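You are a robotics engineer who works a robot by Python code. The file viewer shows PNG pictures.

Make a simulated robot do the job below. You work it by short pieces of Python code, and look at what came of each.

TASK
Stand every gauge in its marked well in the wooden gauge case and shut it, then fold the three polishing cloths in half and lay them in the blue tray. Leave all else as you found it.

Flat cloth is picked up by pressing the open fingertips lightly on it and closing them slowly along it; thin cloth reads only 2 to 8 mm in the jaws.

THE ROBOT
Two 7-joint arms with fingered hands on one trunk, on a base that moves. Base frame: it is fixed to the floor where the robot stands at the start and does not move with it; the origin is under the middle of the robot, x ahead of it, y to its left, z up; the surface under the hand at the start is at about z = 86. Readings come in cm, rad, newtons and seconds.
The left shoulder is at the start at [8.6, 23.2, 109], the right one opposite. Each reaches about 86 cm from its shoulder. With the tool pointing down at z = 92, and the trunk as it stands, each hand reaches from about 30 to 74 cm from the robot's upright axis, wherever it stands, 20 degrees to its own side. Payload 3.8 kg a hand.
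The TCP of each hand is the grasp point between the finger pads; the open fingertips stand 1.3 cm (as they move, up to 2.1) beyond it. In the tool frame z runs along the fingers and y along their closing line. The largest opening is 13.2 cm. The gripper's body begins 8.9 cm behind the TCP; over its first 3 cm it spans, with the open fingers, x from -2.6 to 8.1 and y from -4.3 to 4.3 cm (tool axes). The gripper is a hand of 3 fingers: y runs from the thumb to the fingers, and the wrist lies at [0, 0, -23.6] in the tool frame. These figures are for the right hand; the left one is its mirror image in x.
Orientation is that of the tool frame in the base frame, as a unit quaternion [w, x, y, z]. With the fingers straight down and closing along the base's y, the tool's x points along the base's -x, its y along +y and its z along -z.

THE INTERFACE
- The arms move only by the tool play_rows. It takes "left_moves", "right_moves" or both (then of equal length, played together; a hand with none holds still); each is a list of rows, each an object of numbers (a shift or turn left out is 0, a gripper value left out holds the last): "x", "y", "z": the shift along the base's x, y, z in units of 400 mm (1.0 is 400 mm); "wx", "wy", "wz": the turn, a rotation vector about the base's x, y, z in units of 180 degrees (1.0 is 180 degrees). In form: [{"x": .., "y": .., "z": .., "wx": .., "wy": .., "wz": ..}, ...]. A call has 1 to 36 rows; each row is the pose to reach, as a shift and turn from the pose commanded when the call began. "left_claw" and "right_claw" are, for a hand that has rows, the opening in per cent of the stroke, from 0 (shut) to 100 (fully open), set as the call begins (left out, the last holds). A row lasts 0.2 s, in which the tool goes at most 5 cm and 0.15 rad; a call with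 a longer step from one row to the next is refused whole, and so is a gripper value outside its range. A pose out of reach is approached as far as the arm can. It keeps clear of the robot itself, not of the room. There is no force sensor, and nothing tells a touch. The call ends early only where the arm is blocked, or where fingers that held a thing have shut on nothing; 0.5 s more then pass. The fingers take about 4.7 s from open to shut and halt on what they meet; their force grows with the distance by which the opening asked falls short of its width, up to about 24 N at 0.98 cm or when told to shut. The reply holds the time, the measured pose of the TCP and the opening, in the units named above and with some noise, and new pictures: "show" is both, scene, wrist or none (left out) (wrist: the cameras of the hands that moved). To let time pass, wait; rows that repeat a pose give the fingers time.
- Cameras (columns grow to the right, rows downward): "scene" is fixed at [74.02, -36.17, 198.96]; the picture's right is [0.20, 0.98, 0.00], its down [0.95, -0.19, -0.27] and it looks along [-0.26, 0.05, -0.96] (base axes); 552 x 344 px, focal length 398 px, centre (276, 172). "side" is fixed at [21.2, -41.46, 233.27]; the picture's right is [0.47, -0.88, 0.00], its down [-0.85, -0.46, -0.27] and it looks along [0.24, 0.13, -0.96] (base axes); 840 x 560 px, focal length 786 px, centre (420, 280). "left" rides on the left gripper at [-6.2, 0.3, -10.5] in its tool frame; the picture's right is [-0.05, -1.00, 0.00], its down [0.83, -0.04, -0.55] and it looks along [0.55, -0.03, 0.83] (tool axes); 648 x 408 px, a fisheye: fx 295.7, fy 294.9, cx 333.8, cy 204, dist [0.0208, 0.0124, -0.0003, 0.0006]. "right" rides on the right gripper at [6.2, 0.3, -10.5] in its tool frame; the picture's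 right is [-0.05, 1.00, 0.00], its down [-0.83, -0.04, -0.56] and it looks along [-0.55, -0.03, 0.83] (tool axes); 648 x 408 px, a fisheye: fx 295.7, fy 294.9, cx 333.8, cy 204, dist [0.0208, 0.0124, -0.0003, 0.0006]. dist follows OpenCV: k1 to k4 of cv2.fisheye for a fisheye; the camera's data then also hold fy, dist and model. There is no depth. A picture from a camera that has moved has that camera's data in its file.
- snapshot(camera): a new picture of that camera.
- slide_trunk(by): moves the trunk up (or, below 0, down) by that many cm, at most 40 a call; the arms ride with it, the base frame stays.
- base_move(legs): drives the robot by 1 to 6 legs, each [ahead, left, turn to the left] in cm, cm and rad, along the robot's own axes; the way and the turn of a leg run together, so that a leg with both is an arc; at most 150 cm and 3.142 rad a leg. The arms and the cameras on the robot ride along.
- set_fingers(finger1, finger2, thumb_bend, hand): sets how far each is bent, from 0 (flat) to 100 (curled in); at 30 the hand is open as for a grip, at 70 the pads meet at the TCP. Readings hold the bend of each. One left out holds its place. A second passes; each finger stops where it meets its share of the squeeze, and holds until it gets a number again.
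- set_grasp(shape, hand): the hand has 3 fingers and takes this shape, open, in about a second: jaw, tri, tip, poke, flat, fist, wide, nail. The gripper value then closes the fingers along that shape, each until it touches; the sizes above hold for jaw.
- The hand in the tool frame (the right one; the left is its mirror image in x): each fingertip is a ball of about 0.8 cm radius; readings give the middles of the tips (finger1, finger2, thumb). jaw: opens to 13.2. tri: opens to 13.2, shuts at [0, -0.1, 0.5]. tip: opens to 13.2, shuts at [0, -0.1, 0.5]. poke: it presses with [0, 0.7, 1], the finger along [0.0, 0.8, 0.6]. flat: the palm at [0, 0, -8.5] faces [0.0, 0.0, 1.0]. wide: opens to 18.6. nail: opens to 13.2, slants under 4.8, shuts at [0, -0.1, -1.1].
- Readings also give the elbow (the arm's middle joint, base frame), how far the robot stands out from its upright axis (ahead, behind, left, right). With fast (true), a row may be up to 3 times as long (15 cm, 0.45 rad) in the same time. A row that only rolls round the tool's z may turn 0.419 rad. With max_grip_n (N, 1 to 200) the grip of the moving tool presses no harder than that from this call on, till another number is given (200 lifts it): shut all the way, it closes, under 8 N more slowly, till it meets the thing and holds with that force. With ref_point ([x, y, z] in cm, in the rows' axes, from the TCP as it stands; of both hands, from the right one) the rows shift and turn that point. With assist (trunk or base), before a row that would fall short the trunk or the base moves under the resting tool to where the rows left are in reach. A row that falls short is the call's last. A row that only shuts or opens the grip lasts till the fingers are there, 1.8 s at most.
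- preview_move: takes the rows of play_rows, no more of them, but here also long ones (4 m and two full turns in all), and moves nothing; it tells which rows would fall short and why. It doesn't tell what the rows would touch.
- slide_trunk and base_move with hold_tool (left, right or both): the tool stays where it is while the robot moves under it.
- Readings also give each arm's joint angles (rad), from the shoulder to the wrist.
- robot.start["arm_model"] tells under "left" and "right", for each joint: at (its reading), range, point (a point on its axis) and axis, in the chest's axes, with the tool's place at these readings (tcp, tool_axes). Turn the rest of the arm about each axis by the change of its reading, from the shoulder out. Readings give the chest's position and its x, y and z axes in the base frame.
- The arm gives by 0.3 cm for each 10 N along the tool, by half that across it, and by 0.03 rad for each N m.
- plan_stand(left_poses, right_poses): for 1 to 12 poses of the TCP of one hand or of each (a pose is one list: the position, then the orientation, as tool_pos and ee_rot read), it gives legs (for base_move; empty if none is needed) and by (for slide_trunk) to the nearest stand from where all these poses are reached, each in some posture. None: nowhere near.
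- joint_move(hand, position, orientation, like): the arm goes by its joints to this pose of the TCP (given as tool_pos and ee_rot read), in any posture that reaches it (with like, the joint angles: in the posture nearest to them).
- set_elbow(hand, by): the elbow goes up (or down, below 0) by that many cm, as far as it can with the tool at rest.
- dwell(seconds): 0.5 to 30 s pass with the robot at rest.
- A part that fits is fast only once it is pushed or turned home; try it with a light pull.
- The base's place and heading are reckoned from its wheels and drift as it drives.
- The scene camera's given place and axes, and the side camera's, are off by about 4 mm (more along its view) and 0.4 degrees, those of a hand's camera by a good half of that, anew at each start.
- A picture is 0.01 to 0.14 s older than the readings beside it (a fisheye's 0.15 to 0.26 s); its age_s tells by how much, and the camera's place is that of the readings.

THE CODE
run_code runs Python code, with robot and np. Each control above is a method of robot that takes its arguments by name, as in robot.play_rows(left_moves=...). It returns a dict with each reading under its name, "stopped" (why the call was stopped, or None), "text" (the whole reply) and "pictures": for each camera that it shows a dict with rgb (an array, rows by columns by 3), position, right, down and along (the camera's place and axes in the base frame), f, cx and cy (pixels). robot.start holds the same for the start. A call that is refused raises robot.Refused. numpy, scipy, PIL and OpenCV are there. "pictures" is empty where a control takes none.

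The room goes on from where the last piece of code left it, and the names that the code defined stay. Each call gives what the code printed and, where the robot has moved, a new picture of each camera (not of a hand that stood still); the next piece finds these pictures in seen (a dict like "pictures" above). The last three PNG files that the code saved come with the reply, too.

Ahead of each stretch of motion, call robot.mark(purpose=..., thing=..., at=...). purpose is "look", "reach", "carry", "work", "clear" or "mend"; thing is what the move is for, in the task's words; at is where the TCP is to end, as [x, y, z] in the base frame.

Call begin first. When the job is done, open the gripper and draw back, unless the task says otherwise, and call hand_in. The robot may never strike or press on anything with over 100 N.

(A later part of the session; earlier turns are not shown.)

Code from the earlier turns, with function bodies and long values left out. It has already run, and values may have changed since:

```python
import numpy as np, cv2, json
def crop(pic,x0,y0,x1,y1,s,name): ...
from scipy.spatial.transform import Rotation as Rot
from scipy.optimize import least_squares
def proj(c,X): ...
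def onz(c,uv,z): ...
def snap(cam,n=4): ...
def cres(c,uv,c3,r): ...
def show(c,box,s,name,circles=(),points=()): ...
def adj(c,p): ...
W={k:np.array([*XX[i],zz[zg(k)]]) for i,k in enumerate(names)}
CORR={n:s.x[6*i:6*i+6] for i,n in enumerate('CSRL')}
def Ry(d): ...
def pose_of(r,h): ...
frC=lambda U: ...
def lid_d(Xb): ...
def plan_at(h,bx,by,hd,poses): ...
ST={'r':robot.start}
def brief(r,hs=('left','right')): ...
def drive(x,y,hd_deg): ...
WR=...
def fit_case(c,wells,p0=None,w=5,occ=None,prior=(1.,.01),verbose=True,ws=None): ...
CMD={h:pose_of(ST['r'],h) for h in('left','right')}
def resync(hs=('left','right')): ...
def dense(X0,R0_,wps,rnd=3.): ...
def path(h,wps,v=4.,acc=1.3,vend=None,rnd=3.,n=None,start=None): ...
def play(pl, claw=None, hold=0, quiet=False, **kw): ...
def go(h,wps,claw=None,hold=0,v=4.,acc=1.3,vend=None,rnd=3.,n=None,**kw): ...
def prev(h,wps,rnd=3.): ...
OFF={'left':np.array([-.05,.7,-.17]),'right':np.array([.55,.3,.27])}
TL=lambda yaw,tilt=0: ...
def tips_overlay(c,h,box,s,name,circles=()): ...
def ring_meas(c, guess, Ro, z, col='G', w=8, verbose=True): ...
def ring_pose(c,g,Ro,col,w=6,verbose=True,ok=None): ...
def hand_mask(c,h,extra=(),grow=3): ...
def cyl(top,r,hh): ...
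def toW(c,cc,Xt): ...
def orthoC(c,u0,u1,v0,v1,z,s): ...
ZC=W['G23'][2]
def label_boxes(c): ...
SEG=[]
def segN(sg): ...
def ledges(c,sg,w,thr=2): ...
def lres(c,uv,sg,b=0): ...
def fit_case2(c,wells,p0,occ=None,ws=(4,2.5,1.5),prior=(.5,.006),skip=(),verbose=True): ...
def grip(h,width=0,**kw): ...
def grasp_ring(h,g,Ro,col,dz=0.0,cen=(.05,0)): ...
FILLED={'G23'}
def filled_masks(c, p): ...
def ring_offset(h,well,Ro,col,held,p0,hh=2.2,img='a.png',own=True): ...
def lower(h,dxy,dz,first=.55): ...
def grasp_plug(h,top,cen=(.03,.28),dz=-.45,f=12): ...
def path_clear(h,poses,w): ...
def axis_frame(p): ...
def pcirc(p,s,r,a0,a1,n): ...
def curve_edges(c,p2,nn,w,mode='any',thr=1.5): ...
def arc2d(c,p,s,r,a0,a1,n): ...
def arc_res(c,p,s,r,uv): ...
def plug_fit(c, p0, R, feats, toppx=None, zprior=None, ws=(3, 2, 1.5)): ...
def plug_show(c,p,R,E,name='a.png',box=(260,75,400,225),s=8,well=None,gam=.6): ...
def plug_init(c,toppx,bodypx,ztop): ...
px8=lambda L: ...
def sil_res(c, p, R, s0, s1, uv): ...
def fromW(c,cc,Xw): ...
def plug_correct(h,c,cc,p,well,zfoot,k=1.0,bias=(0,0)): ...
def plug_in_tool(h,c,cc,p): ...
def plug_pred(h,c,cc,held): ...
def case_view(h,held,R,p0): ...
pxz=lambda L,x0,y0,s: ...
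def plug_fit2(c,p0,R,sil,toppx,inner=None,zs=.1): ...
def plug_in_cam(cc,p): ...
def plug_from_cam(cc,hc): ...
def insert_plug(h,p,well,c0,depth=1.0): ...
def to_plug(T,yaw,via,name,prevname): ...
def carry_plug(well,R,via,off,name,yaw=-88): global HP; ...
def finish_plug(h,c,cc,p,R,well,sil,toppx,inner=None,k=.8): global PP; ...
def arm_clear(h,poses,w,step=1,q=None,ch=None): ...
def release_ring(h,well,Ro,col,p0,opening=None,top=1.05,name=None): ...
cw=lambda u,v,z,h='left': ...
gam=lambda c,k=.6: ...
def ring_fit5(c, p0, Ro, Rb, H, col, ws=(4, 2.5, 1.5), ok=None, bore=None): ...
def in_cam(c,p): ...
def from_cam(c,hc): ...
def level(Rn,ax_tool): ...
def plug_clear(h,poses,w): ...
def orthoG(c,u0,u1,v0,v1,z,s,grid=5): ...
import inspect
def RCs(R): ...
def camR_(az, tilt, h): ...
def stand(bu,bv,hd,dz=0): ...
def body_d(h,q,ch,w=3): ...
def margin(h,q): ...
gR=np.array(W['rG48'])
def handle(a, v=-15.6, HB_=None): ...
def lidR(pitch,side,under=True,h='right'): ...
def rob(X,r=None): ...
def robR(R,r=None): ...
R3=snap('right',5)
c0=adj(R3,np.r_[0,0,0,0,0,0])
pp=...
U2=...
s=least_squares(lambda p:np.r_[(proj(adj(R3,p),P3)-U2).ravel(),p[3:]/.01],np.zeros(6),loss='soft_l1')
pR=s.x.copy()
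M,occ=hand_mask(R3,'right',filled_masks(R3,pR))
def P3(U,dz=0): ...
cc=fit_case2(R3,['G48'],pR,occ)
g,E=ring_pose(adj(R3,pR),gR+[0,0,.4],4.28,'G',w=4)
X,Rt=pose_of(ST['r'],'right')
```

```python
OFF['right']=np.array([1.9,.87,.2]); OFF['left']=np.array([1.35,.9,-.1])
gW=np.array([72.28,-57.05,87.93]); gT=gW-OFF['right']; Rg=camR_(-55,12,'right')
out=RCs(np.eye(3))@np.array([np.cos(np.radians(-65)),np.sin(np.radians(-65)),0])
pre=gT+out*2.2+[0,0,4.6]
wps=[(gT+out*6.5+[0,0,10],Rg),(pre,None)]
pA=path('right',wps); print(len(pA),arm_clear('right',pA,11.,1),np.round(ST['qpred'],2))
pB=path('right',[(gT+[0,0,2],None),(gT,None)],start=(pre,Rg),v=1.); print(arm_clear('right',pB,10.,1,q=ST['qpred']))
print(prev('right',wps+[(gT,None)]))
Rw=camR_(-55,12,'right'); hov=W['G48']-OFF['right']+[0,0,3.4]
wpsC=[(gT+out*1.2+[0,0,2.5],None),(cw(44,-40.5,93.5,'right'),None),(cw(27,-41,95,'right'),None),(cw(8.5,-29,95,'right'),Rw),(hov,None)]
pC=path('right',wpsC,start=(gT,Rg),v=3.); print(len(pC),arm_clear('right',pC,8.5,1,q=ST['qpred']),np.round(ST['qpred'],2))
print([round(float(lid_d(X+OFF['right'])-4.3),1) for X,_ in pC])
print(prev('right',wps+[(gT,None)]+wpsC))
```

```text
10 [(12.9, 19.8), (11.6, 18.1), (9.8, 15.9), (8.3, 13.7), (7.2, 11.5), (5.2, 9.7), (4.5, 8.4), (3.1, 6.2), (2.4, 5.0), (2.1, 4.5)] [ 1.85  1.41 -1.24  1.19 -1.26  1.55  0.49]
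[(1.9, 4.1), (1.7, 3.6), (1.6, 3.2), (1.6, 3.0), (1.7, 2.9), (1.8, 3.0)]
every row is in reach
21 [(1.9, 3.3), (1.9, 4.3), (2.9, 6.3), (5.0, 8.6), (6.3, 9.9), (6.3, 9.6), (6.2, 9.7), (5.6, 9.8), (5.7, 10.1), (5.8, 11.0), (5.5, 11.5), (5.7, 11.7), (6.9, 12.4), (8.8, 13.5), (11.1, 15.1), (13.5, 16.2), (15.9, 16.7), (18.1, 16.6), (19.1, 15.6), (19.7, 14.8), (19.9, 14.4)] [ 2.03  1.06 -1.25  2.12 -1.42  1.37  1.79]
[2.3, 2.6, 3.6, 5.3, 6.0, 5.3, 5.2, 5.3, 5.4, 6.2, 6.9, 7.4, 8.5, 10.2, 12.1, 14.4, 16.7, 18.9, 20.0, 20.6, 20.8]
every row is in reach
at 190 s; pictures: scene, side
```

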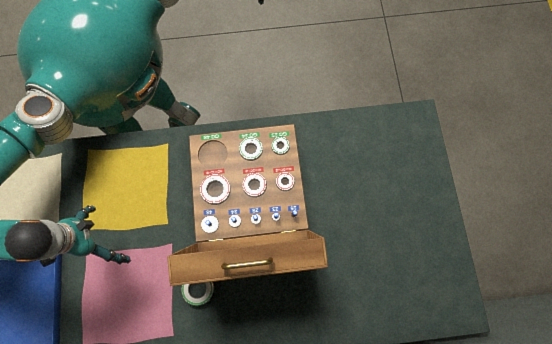

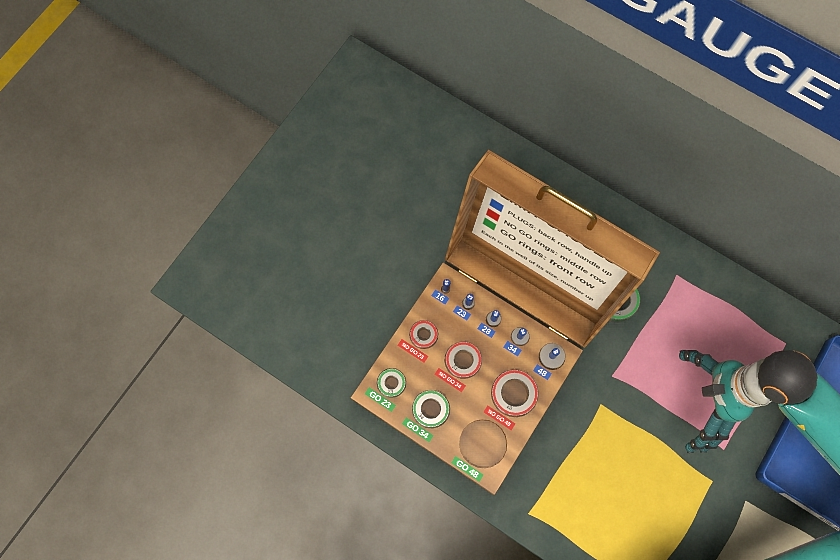

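```python
Rg=camR_(-55,11,'right')
robot.mark(purpose='reach',thing='GO 48 ring gauge',at=[float(a) for a in gT])
go('right',[(gT+out*6.5+[0,0,10],Rg),(pre,None)],claw=10.2,hold=1)
c=snap('right',4); g,E=ring_pose(c,gT,4.28,'G',w=8); print(g-gT)
show(c,(0,0,648,408),2,'a.png',points=E)
print(arm_clear('right',[CMD['right'],(g,Rg)],10.))
```

```text
t=192.5 stop=None base=[1.03, -74.54, 0.795] chest=[3.6, -71.78, 107.48]
 right pos [71.19, -60.04, 92.23] w 10.10 q [1.83, 1.4, -1.21, 1.2, -1.29, 1.57, 0.5] elb [55.6, -87.71, 112.48]
  err [ 0.05 -0.05 -0.1 ] [-0.04 -0.12  0.05] tips [[1.19, 5.87, 0.45], [-1.26, 5.92, 0.59], [0.01, -5.96, 0.41]]
ring [ 70.43 -58.37  87.7 ] dr -0.016 n 173/180 rms 0.24
[ 0.05 -0.45 -0.03]
[(1.9, 4.1), (1.8, 3.0)]
at 193 s; pictures: scene, right, side, a.png
```

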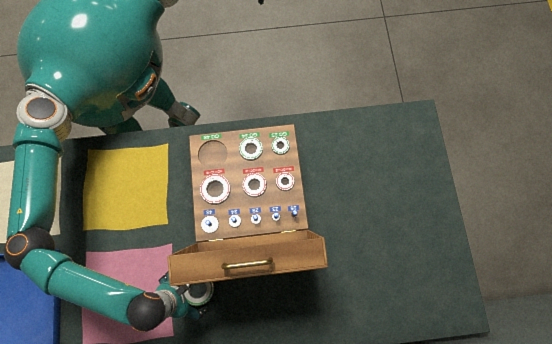

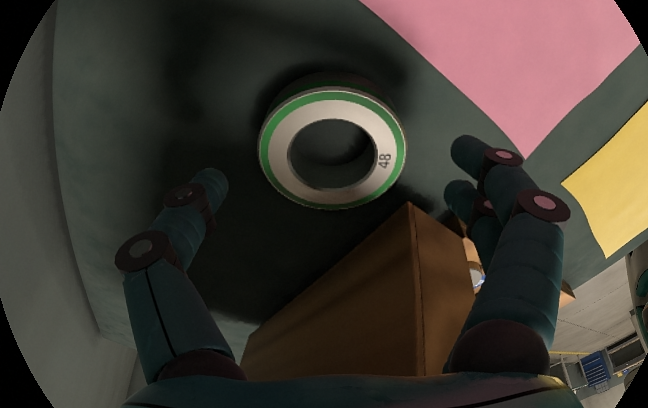

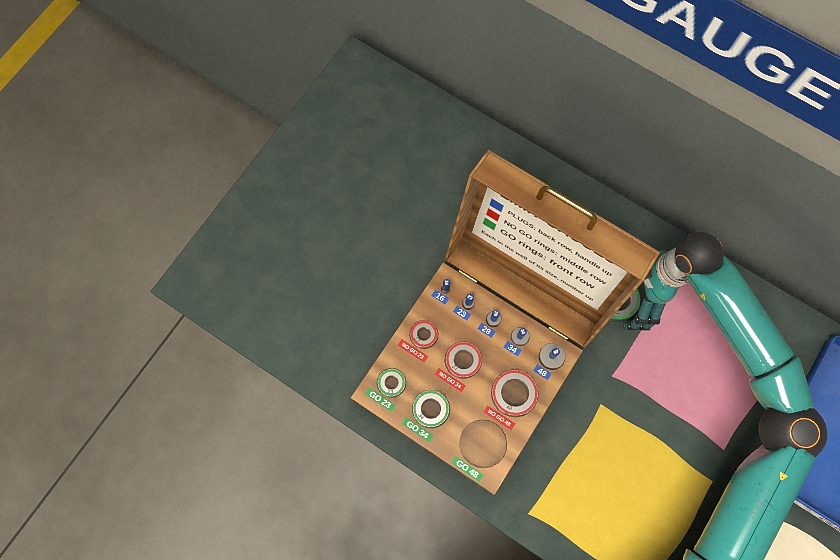

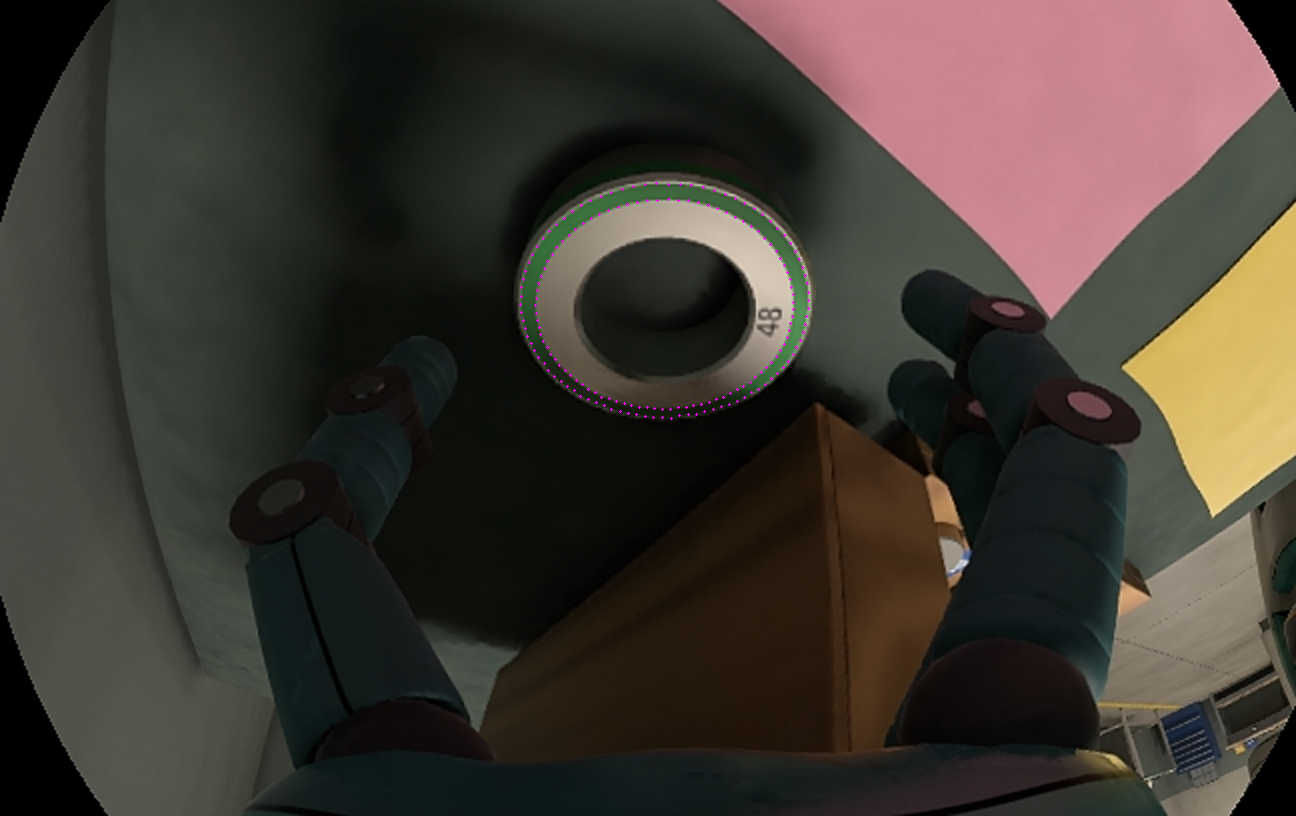

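```python
R4=c; R4r=dict(ST['r'])
X,Rt=pose_of(ST['r'],'right')
def gm(c,gm_=.55): d=dict(c); d['rgb']=(255*(c['rgb']/255.)**gm_).astype(np.uint8); return d
tips_overlay(gm(c),'right',np.array((170,50,530,260)),4,'a.png',circles=[(g,2.4,(255,0,0)),(g-[0,0,2.45],2.4,(0,255,255)),(g-[0,0,2.45],4.28,(0,255,255)),(g,4.28,(255,0,0))])
print(Rt.T@(c['position']-X))
# cloth corners on the table for z check
for nm,uv,Wp in (('pink',(525.3,158.7),pp[4]),('yel',(561,183.5),pp[1])):
    print(nm,onz(c,uv,85.25),Wp-onz(c,uv,85.25))
```

```text
[  6.13   0.25 -10.5 ]
pink [ 56.71 -63.96  85.25] [1.86 1.2  0.2 ]
yel [ 50.85 -64.32  85.25] [2.07 1.24 0.2 ]
at 193 s; pictures: a.png
```

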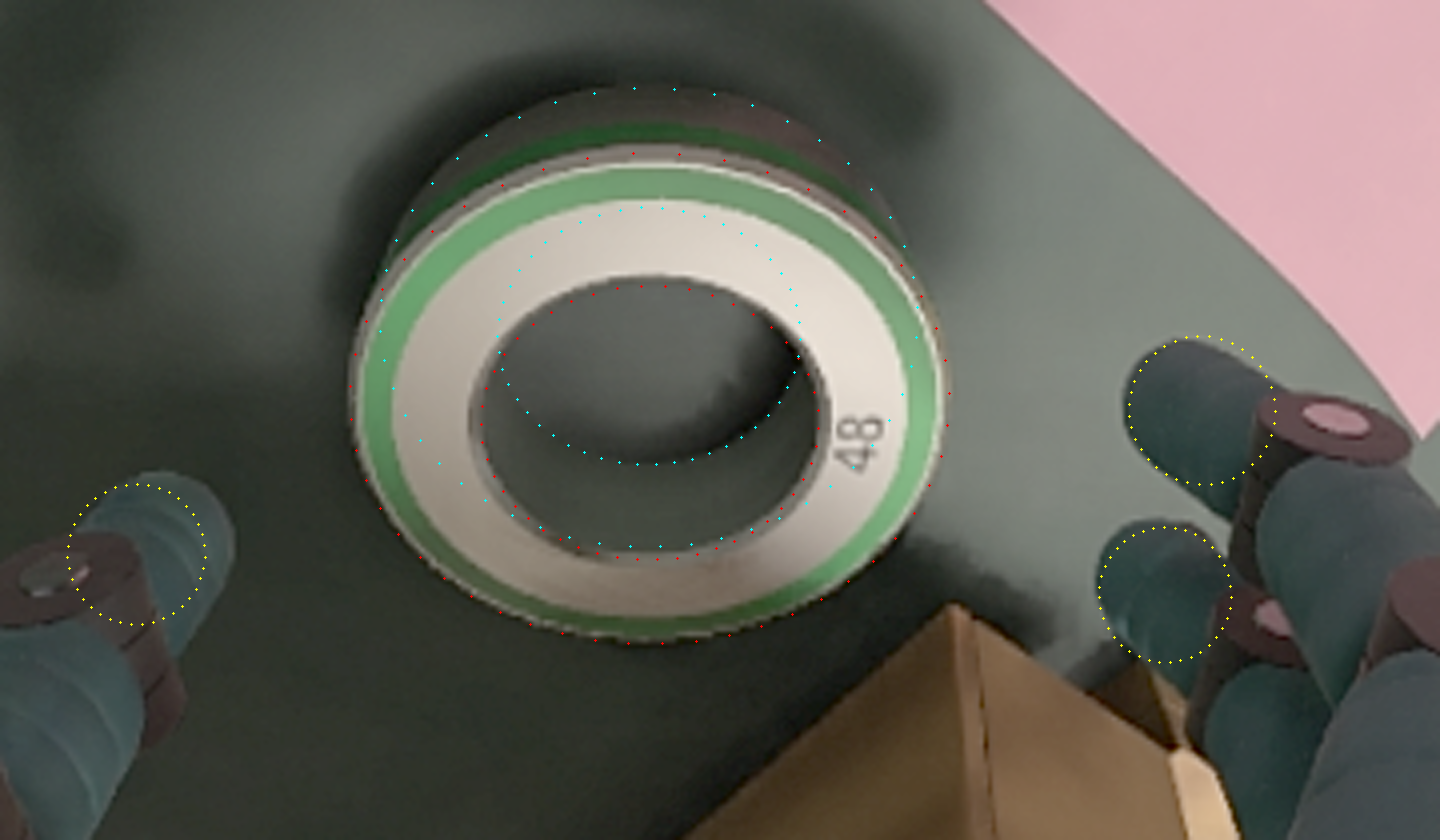

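```python
OFF['right']=np.array([1.88,1.25,.2])
heldG,c=grasp_ring('right',g,4.28,'G',dz=-.15,cen=(-.05,.1))
print(ST['r']['right_bend'])
tips_overlay(gm(c),'right',np.array((140,40,540,340)),3,'a.png',circles=[(pose_of(ST['r'],'right')[0]+pose_of(ST['r'],'right')[1]@heldG,4.28,(255,0,0))])
```

```text
t=195.6 stop=None base=[1.03, -74.54, 0.795] chest=[3.58, -71.77, 107.48]
 right pos [70.49, -58.32, 87.52] w 7.60 q [1.76, 1.35, -1.22, 1.22, -1.31, 1.47, 0.53] elb [55.78, -86.79, 110.49]
  err [-0.02  0.01 -0.02] [-0.08  0.02  0.22] tips [[1.25, 4.78, 0.55], [-1.21, 4.53, 0.52], [0.02, -4.78, 0.45]]
ring [ 70.37 -58.35  87.9 ] dr -0.018 n 171/179 rms 0.31
in tool [-0.1   0.12 -0.37]
[46.0, 47.0, 48.0]
at 196 s; pictures: scene, right, side, a.png
```

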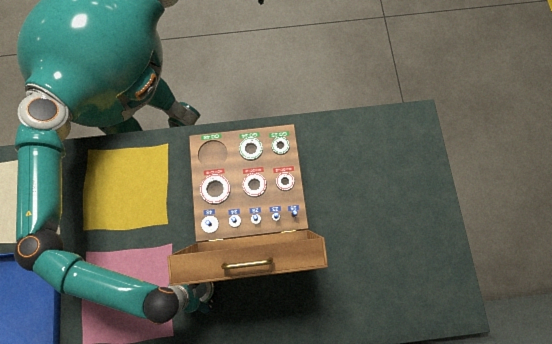

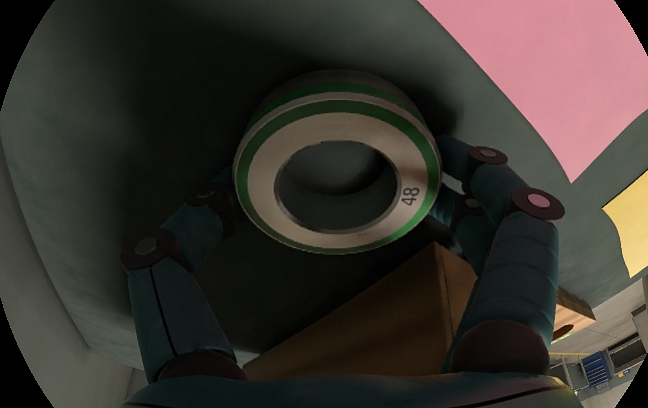

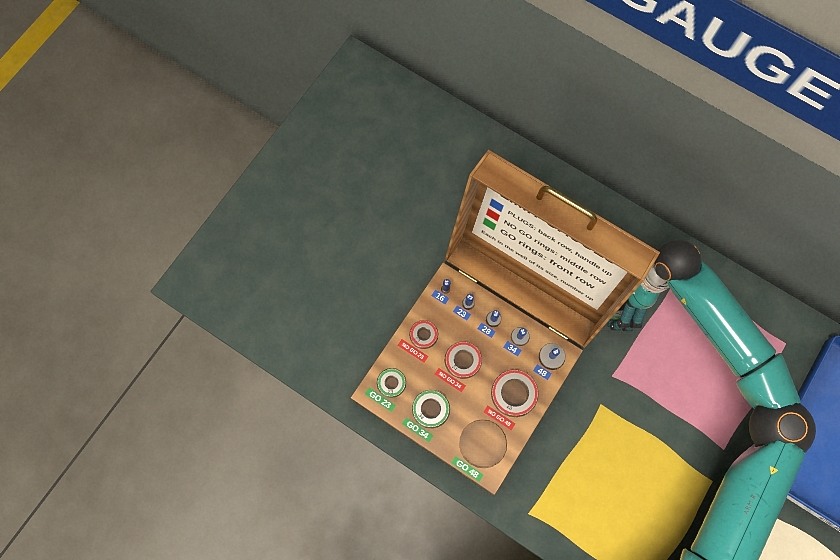

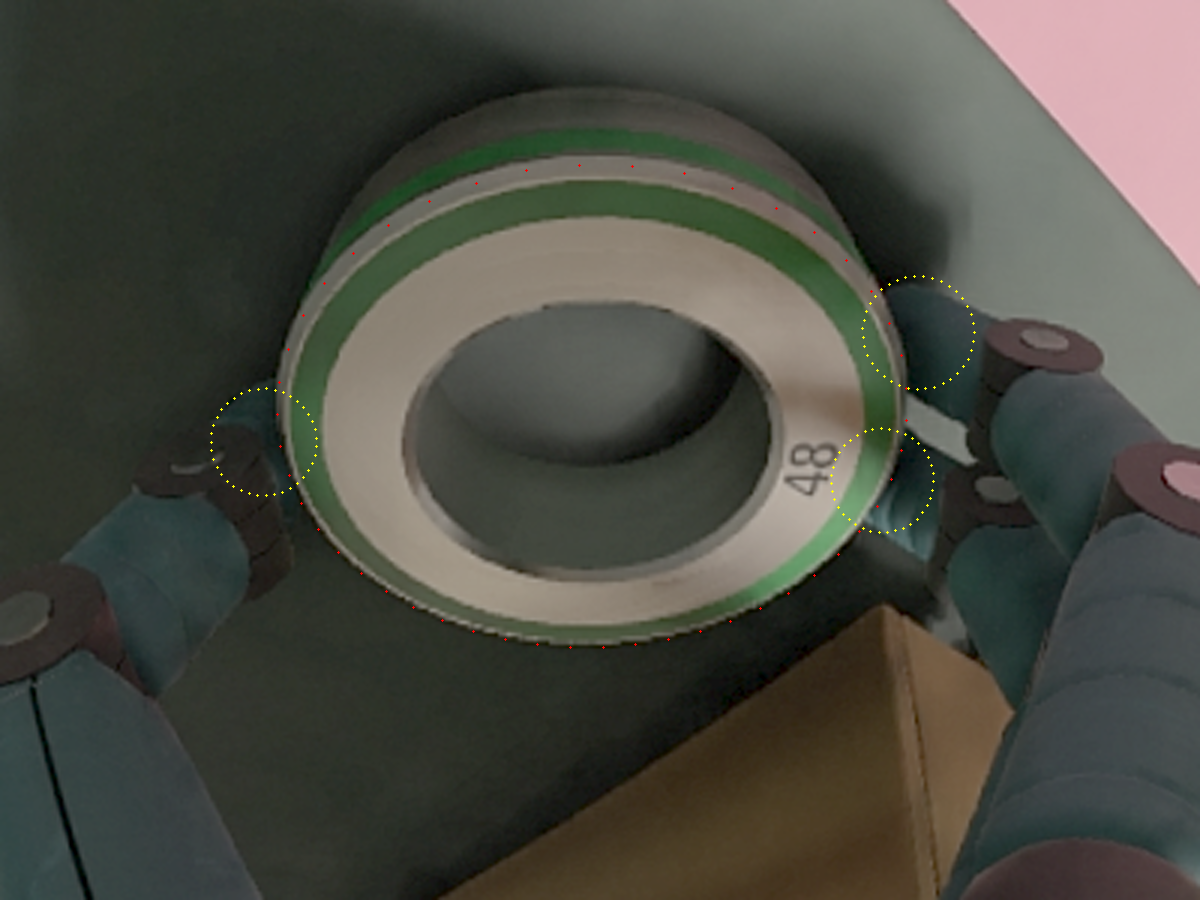

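```python
def ring_full(c,g,Ro,col,w=6):
    g,E=ring_pose(c,g,Ro,col,w=w,verbose=False)
    def res(p):
        Rn=Rot.from_rotvec([p[3],p[4],0]).as_matrix(); o=[]
        c2=dict(c); c2['position']=p[:3]+Rn.T@(c['position']-p[:3])
        for k in('right','down','along'): c2[k]=Rn.T@c[k]
        return np.r_[cres(c2,E[0],p[:3],Ro-.6+p[5]),cres(c2,E[1],p[:3],Ro-.2-p[5])]
    s=least_squares(res,np.r_[g,0,0,0],loss='cauchy',f_scale=.4); print('ring',s.x[:3],'tilt deg',np.degrees(s.x[3:5]),'rms %.2f'%np.sqrt(np.mean(np.minimum(s.fun**2,1))))
    return s.x[:3],s.x[3:5]
ring_full(R4,g,4.28,'G'); X,Rt=pose_of(ST['r'],'right'); ring_full(c,X+Rt@heldG,4.28,'G')
hov=W['G48']-OFF['right']+[0,0,3.4]
robot.mark(purpose='carry',thing='GO 48 ring gauge',at=[float(a) for a in hov])
go('right',[(CMD['right'][0]+out*.3+[0,0,1.2],None),(CMD['right'][0]+out*1.5+[0,0,2.6],None)],v=1.2,acc=.6,rnd=.8,hold=1)
c=snap('right',4); X,Rt=pose_of(ST['r'],'right'); g2,t2=ring_full(c,X+Rt@heldG,4.28,'G'); print(Rt.T@(g2-X))
```

```text
ring [ 70.44 -58.39  87.74] tilt deg [-0.48 -0.41] rms 0.23
ring [ 70.38 -58.37  87.93] tilt deg [-0.4 -0.4] rms 0.25
t=196.8 stop=None base=[1.03, -74.54, 0.795] chest=[3.68, -71.76, 107.48]
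 right pos [71.16, -59.74, 90.11] w 7.60 q [1.79, 1.39, -1.2, 1.21, -1.3, 1.52, 0.51] elb [55.72, -87.69, 111.59]
  err [ 0.13 -0.   -0.03] [ 0.03 -0.03  0.16] tips [[1.19, 4.72, 0.49], [-1.21, 4.53, 0.52], [0.02, -4.78, 0.45]]
ring [ 71.12 -59.79  90.45] tilt deg [1.46 0.42] rms 0.21
[-0.05  0.06 -0.34]
at 197 s; pictures: scene, right, side
```

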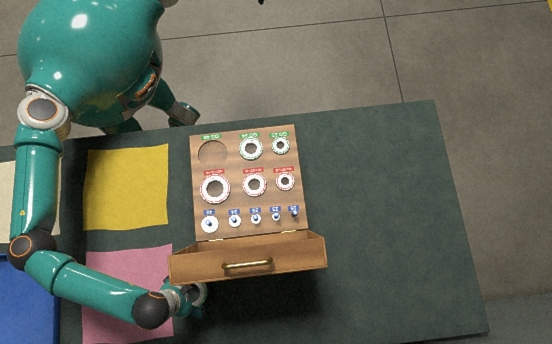

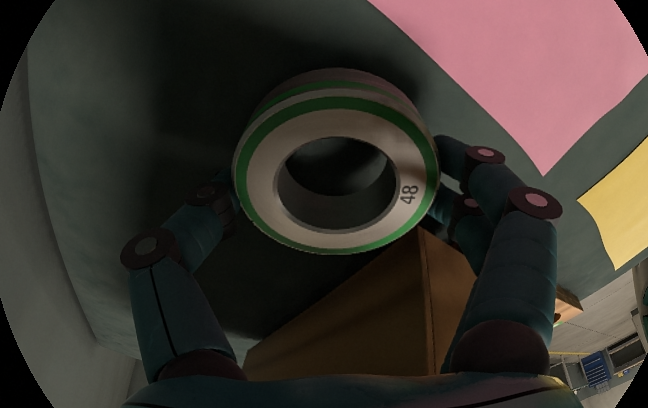

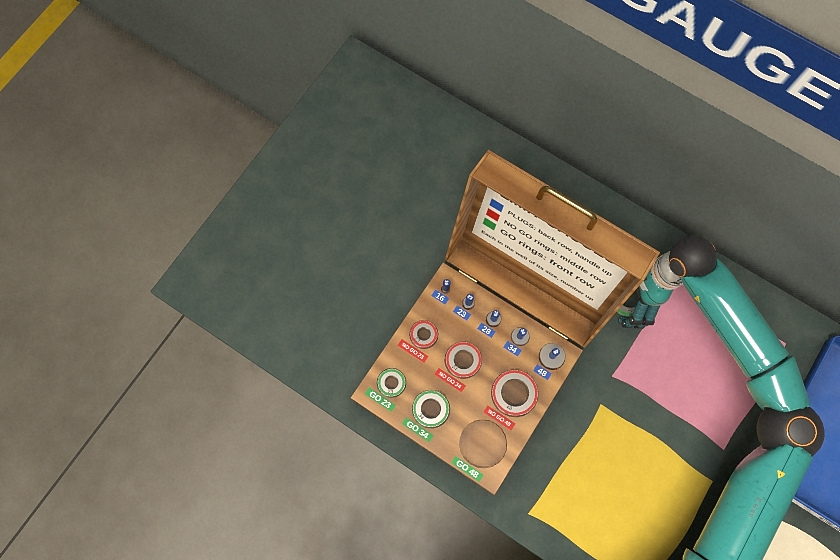

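```python
heldG=Rt.T@(g2-X)
Rw=Rot.from_rotvec(np.radians([-1.8,-.8,0])).as_matrix()@Rg
hov=W['G48']-np.array([2.05,.85,.15])+[0,0,3.4]-(Rw@heldG)*[1,1,0]
wpsC=[(cw(44,-39.5,92.5,'right'),None),(cw(28,-40,93.3,'right'),None),(cw(9,-28.5,93.3,'right'),Rw),(hov,None)]
pC=path('right',wpsC,v=3.,acc=.7,rnd=4.); print(len(pC),arm_clear('right',pC,8.5,2)); print([round(float(lid_d(X+OFF['right'])-4.3),1) for X,_ in pC])
play({'right':pC},hold=1)
p0=np.r_[2.1,.85,.15,np.radians([.3,.2,.5])]
d,cc,hT=ring_offset('right','G48',4.28,'G',heldG,p0,hh=2.5)
X,Rt=pose_of(ST['r'],'right'); ring_full(cc,W['G48']+d,4.28,'G')
```

```text
21 [(2.0, 4.2), (3.4, 6.6), (5.1, 8.4), (4.9, 8.5), (4.8, 9.2), (4.1, 10.0), (7.2, 12.1), (12.0, 14.9), (16.8, 15.5), (19.3, 14.3), (20.1, 13.7)]
[2.9, 3.3, 4.1, 5.1, 4.7, 4.2, 4.3, 4.4, 4.7, 5.3, 5.8, 6.9, 8.6, 10.6, 12.9, 15.3, 17.6, 19.2, 20.1, 20.7, 21.0]
t=201.6 stop=None base=[1.03, -74.54, 0.795] chest=[3.65, -71.75, 107.41]
 right pos [33.64, -47.85, 91.42] w 7.58 q [2.03, 1.02, -1.24, 2.09, -1.41, 1.43, 1.8] elb [53.9, -74.79, 113.49]
  err [ 0.04  0.02 -0.05] [0.29 0.2  0.04] tips [[1.19, 4.72, 0.49], [-1.21, 4.53, 0.52], [0.02, -4.78, 0.45]]
ring [ 33.75 -48.06  91.82] dr -0.054 n 93/137 rms 0.51
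in tool [ 0.17  0.02 -0.44]
case fit d [ 1.48  0.92 -0.05] deg [0.24 0.37 0.49] b [-0.014, -0.003] n 175/178 rms 0.26
ring top - well [-0.5  -0.07  3.6 ] TCP above case 3.20
ring [ 35.05 -47.09  91.66] tilt deg [2.64 0.96] rms 0.20
at 202 s; pictures: scene, right, side, a.png
```

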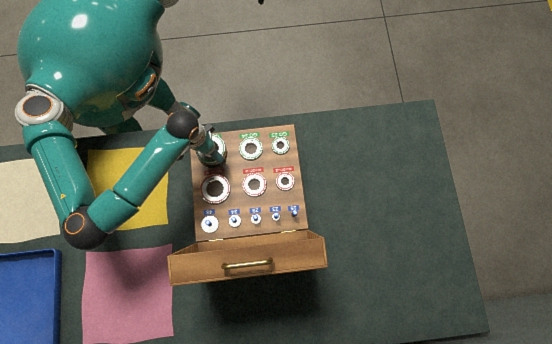

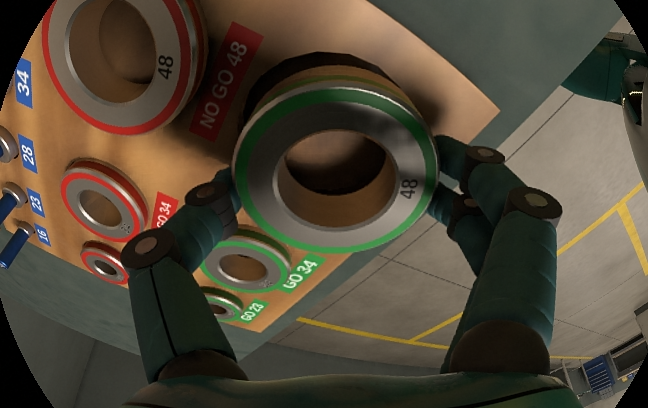

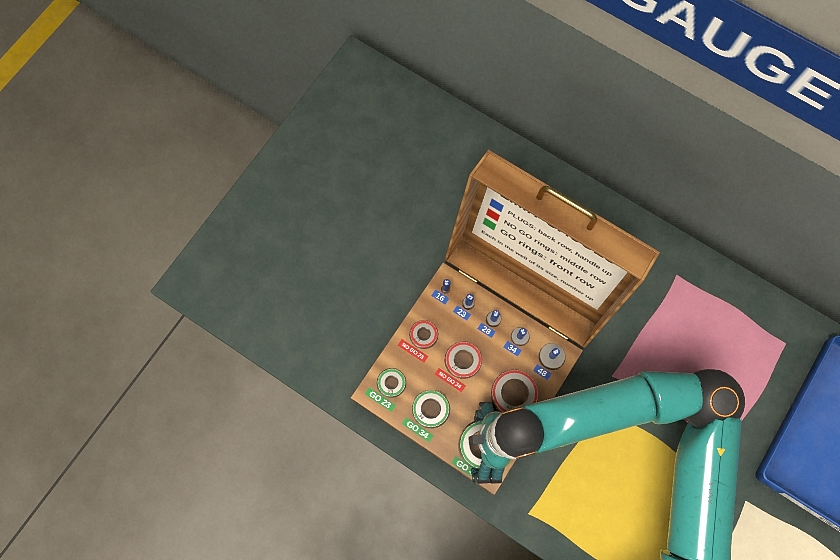

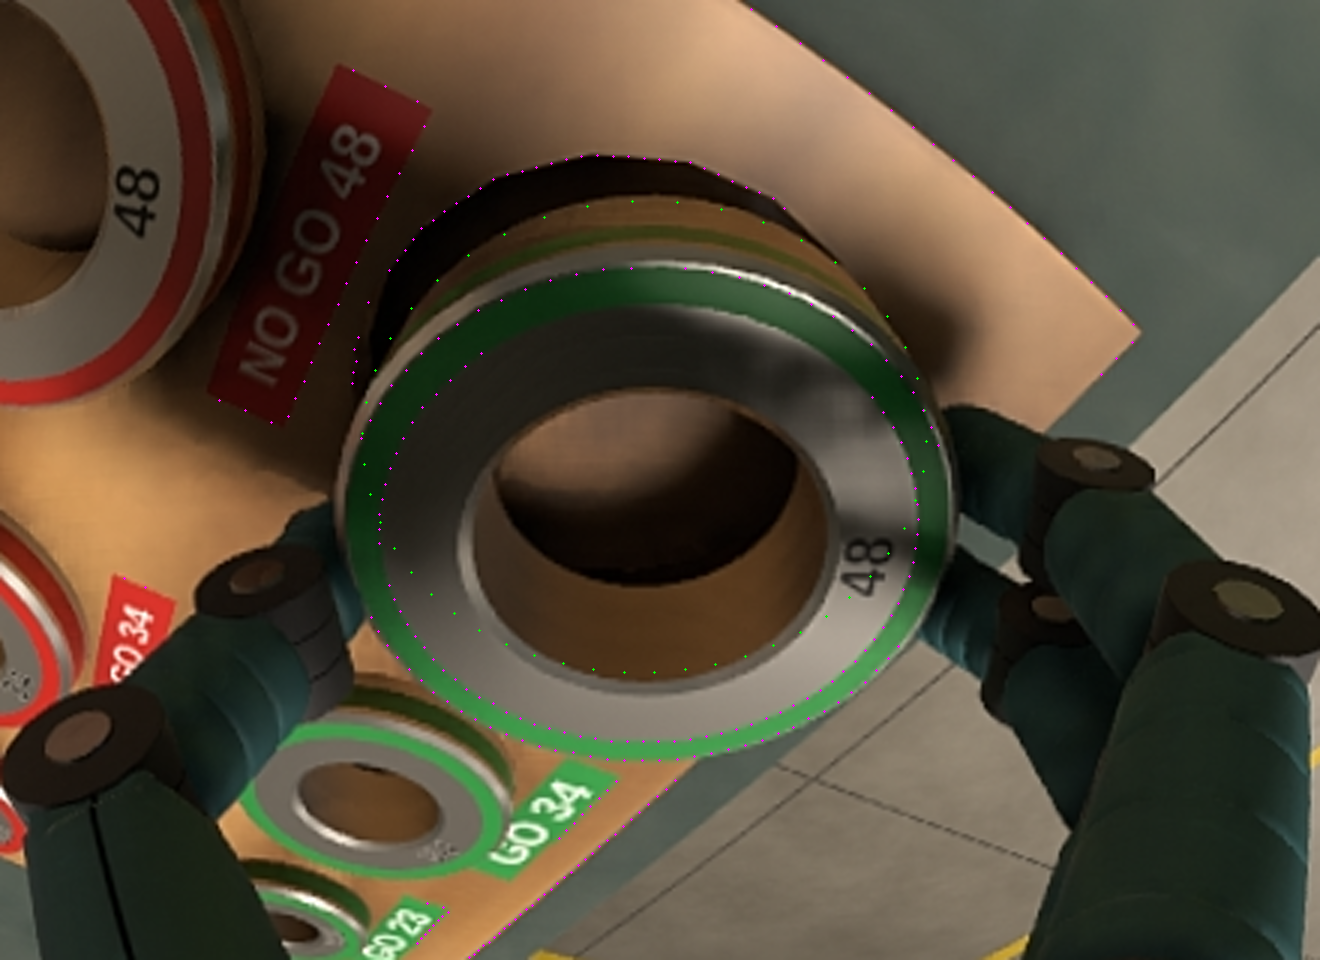

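```python
def ring_off2(p0):
    c=snap('right',5); X,Rt=pose_of(ST['r'],'right'); g0=X+Rt@heldG
    M,occ=hand_mask(c,'right',[cyl(g0,4.35,2.6)]+filled_masks(c,p0))
    cc=fit_case2(c,['G48'],p0,occ,ws=(5,3,2,1.5)); gw,t=ring_full(cc,toW(c,cc,g0),4.28,'G',w=4)
    Rn=Rot.from_rotvec([t[0],t[1],0]).as_matrix(); bot=gw-Rn[:,2]*2.45
    print('top-well',gw-W['G48'],'bottom-well',bot-W['G48'],'TCP above %.2f'%(toW(c,cc,X)[2]-ZC),'in tool',Rt.T@(fromW(c,cc,gw)-X))
    show(cc,(120,0,560,320),3,'a.png',points=cc['E'],circles=[(W['G48'],4.28,(0,255,255)),(bot+[0,0,.1],4.28,(0,255,0))])
    return gw-W['G48'],t,cc
Rw2=Rot.from_rotvec(np.radians([-2.6,-.95,0])).as_matrix()@CMD['right'][1]
go('right',[(CMD['right'][0]+[.53,.06,-.7],Rw2)],n=2,hold=1)
d,t,cc=ring_off2(cc['p'])
```

```text
t=202.4 stop=None base=[1.03, -74.54, 0.795] chest=[3.64, -71.75, 107.41]
 right pos [34.16, -47.8, 90.71] w 7.58 q [2.04, 0.99, -1.26, 2.05, -1.41, 1.47, 1.79] elb [53.59, -73.89, 113.42]
  err [ 0.03  0.01 -0.06] [ 0.29 -0.13 -0.08] tips [[1.19, 4.72, 0.49], [-1.21, 4.53, 0.52], [0.02, -4.78, 0.45]]
case fit d [1.44 1.   0.11] deg [0.21 0.53 0.51] b [-0.02, 0.0] n 216/218 rms 0.25
ring [ 35.5  -46.95  91.07] tilt deg [ 0.31 -0.06] rms 0.24
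top-well [-0.11  0.11  2.85] bottom-well [-0.11  0.12  0.4 ] TCP above 2.65 in tool [ 0.13  0.05 -0.21]
at 202 s; pictures: scene, right, side, a.png
```

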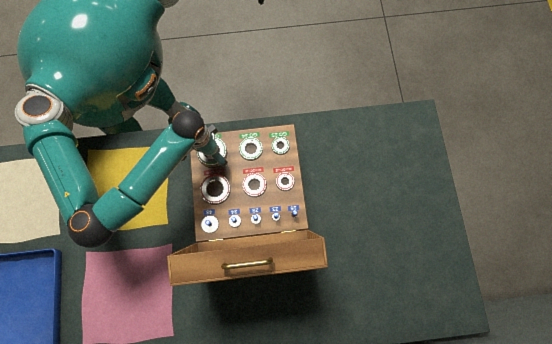

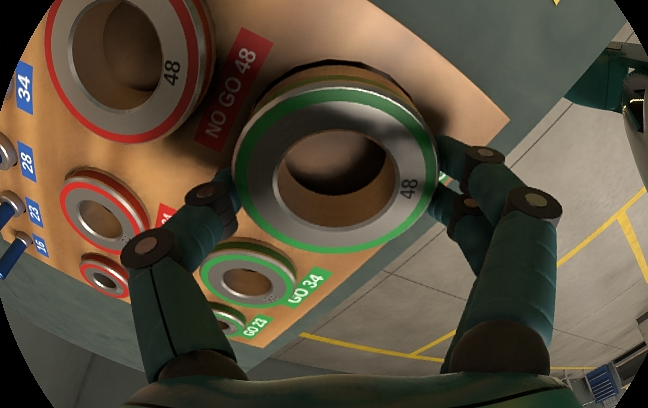

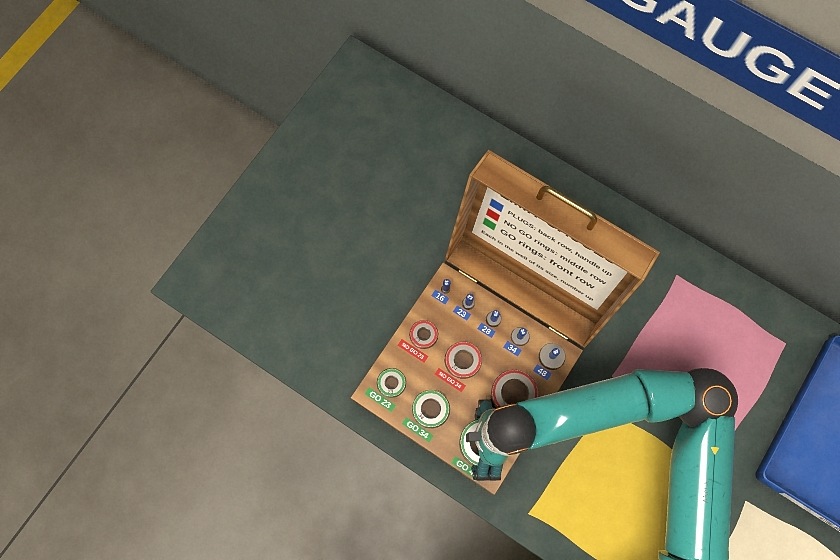

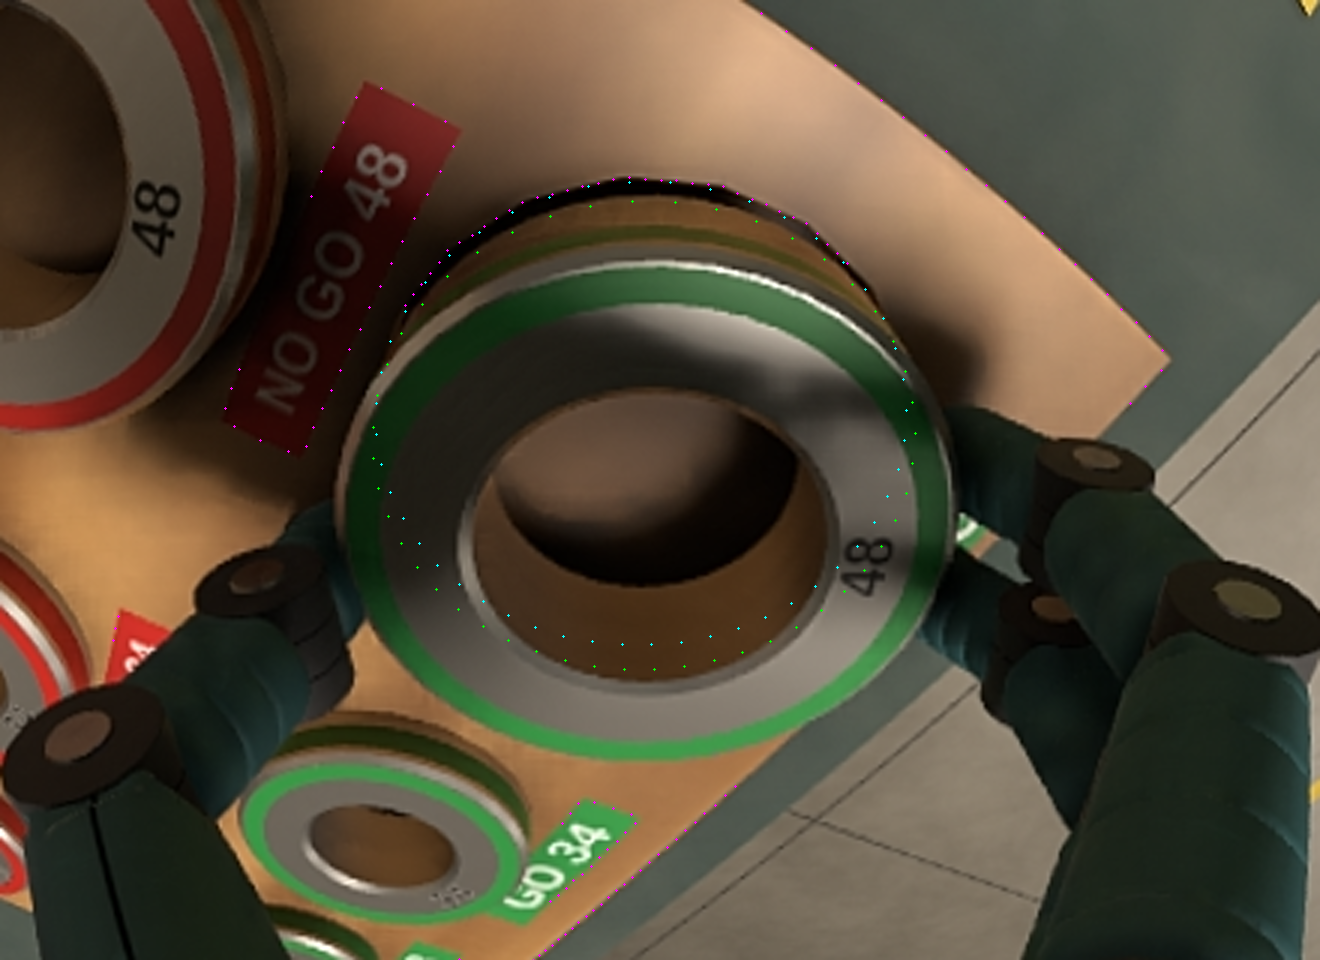

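```python
X=CMD['right'][0]
play({'right':[(X+[.07,-.05,-.25],CMD['right'][1]),(X+[.07,-.05,-.55],CMD['right'][1]),(X+[.07,-.05,-.8],CMD['right'][1])]},hold=1)
d,t,cc=ring_off2(cc['p'])
```

```text
t=203.6 stop=None base=[1.03, -74.54, 0.795] chest=[3.62, -71.77, 107.42]
 right pos [34.27, -47.81, 90.06] w 7.58 q [2.03, 0.98, -1.27, 2.05, -1.42, 1.46, 1.79] elb [53.6, -73.88, 113.11]
  err [0.07 0.05 0.09] [-0.03 -0.22 -0.07] tips [[1.19, 4.72, 0.49], [-1.21, 4.53, 0.52], [0.02, -4.78, 0.45]]
case fit d [ 1.47  0.96 -0.04] deg [0.45 0.41 0.52] b [0.002, 0.003] n 192/193 rms 0.24
ring [ 35.63 -46.97  90.33] tilt deg [ 0.37 -0.33] rms 0.27
top-well [0.03 0.08 2.11] bottom-well [ 0.04  0.1  -0.34] TCP above 1.87 in tool [ 0.12  0.07 -0.25]
at 204 s; pictures: scene, right, side, a.png
```

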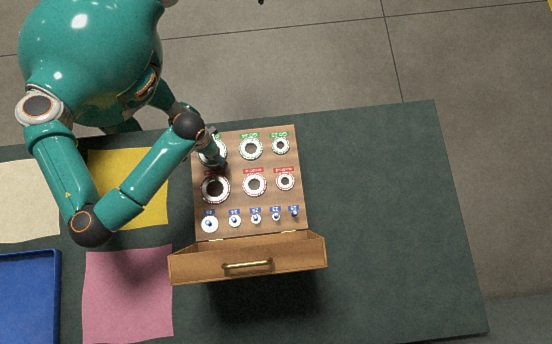

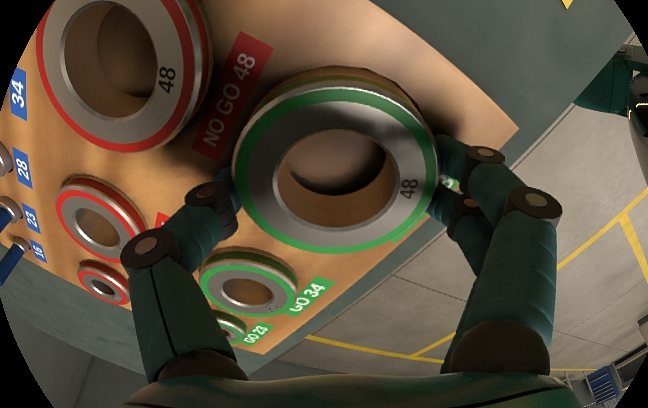

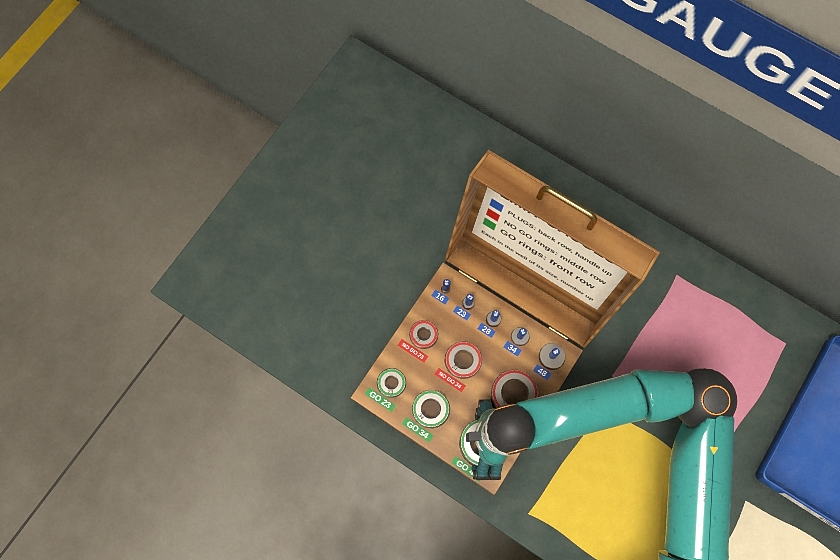

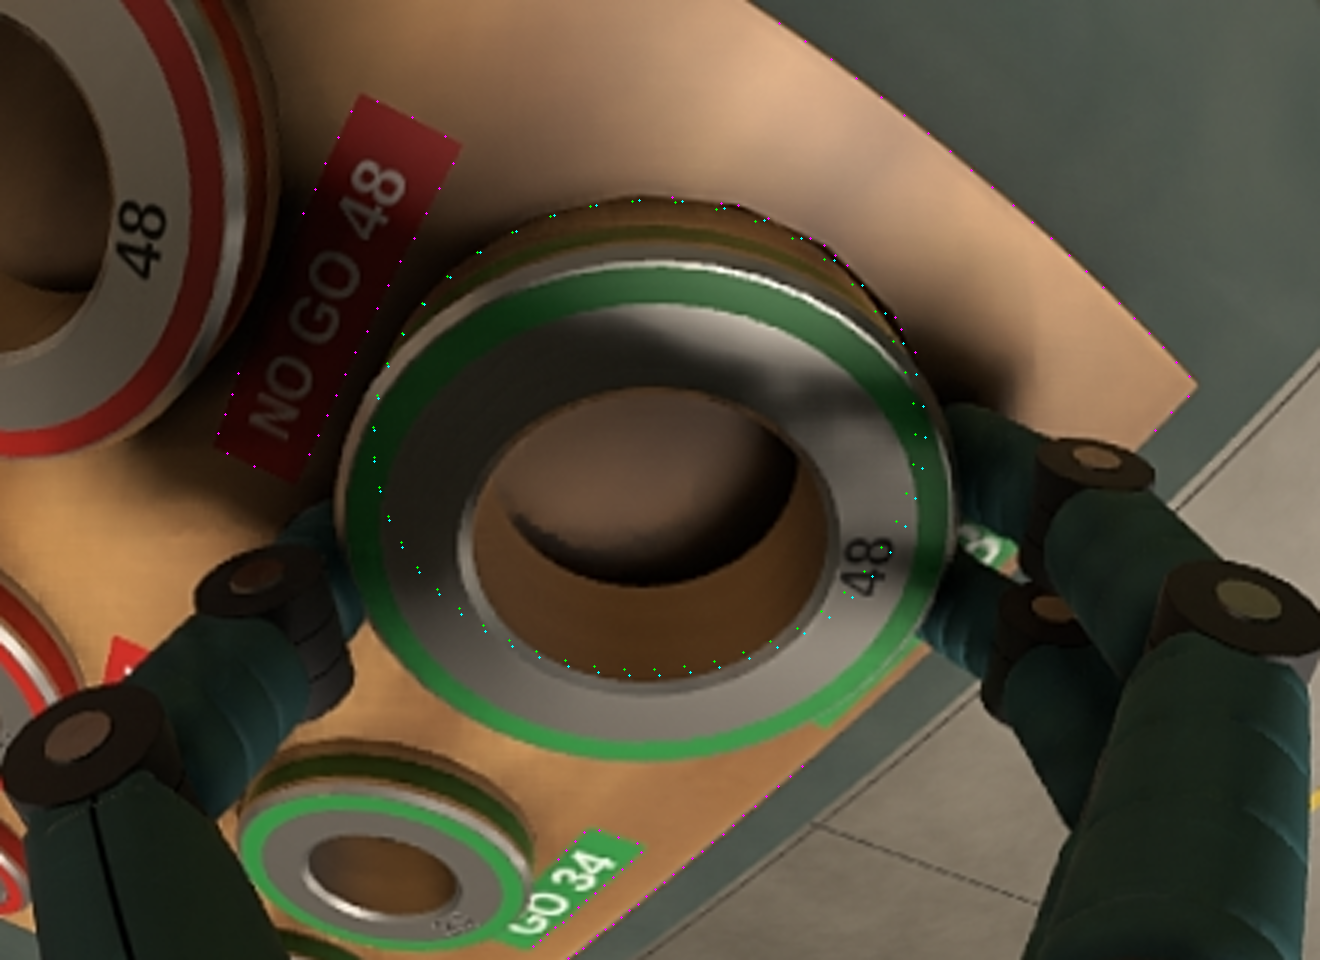

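```python
go('right',[(CMD['right'][0]+[-.02,-.03,-.2],None)],n=1,quiet=True)
robot.mark(purpose='clear',thing='GO 48 ring gauge',at=[float(a) for a in CMD['right'][0]])
go('right',[(CMD['right'][0],None)],claw=9.2,n=1,hold=1)
FILLED.add('G48'); c=snap('right',5); p0=cc['p']
M,occ=hand_mask(c,'right',filled_masks(c,p0)); cc=fit_case2(c,[],p0,occ)
gw,t=ring_full(cc,W['G48']+[0,0,1.3],4.28,'G',w=5); print('seated',gw-W['G48'])
gw,t=ring_full(cc,W['R48']+[0,0,1.3],4.28,'R',w=4); print('R48',gw-W['R48'])
show(cc,(0,0,648,408),2,'a.png',circles=[(W['G48']+[0,0,1.25],4.28,(255,255,0))])
```

```text
t=206.0 stop=None base=[1.04, -74.54, 0.795] chest=[3.63, -71.79, 107.42]
 right pos [34.41, -47.89, 90.02] w 9.22 q [2.02, 0.99, -1.27, 2.05, -1.43, 1.46, 1.78] elb [53.71, -74.0, 113.1]
  err [0.23 0.   0.25] [ 0.32 -0.56  0.16] tips [[1.19, 5.32, 0.46], [-1.25, 5.44, 0.48], [-0.02, -5.59, 0.3]]
case fit d [ 1.44  1.02 -0.01] deg [0.12 0.42 0.46] b [0.0, 0.001] n 194/194 rms 0.25
ring [ 35.57 -47.08  89.54] tilt deg [ 0.06 -0.15] rms 0.27
seated [-0.03 -0.02  1.33]
ring [ 46.44 -47.84  89.49] tilt deg [ 0.22 -0.06] rms 0.13
R48 [0.02 0.12 1.27]
at 206 s; pictures: scene, right, side, a.png
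```

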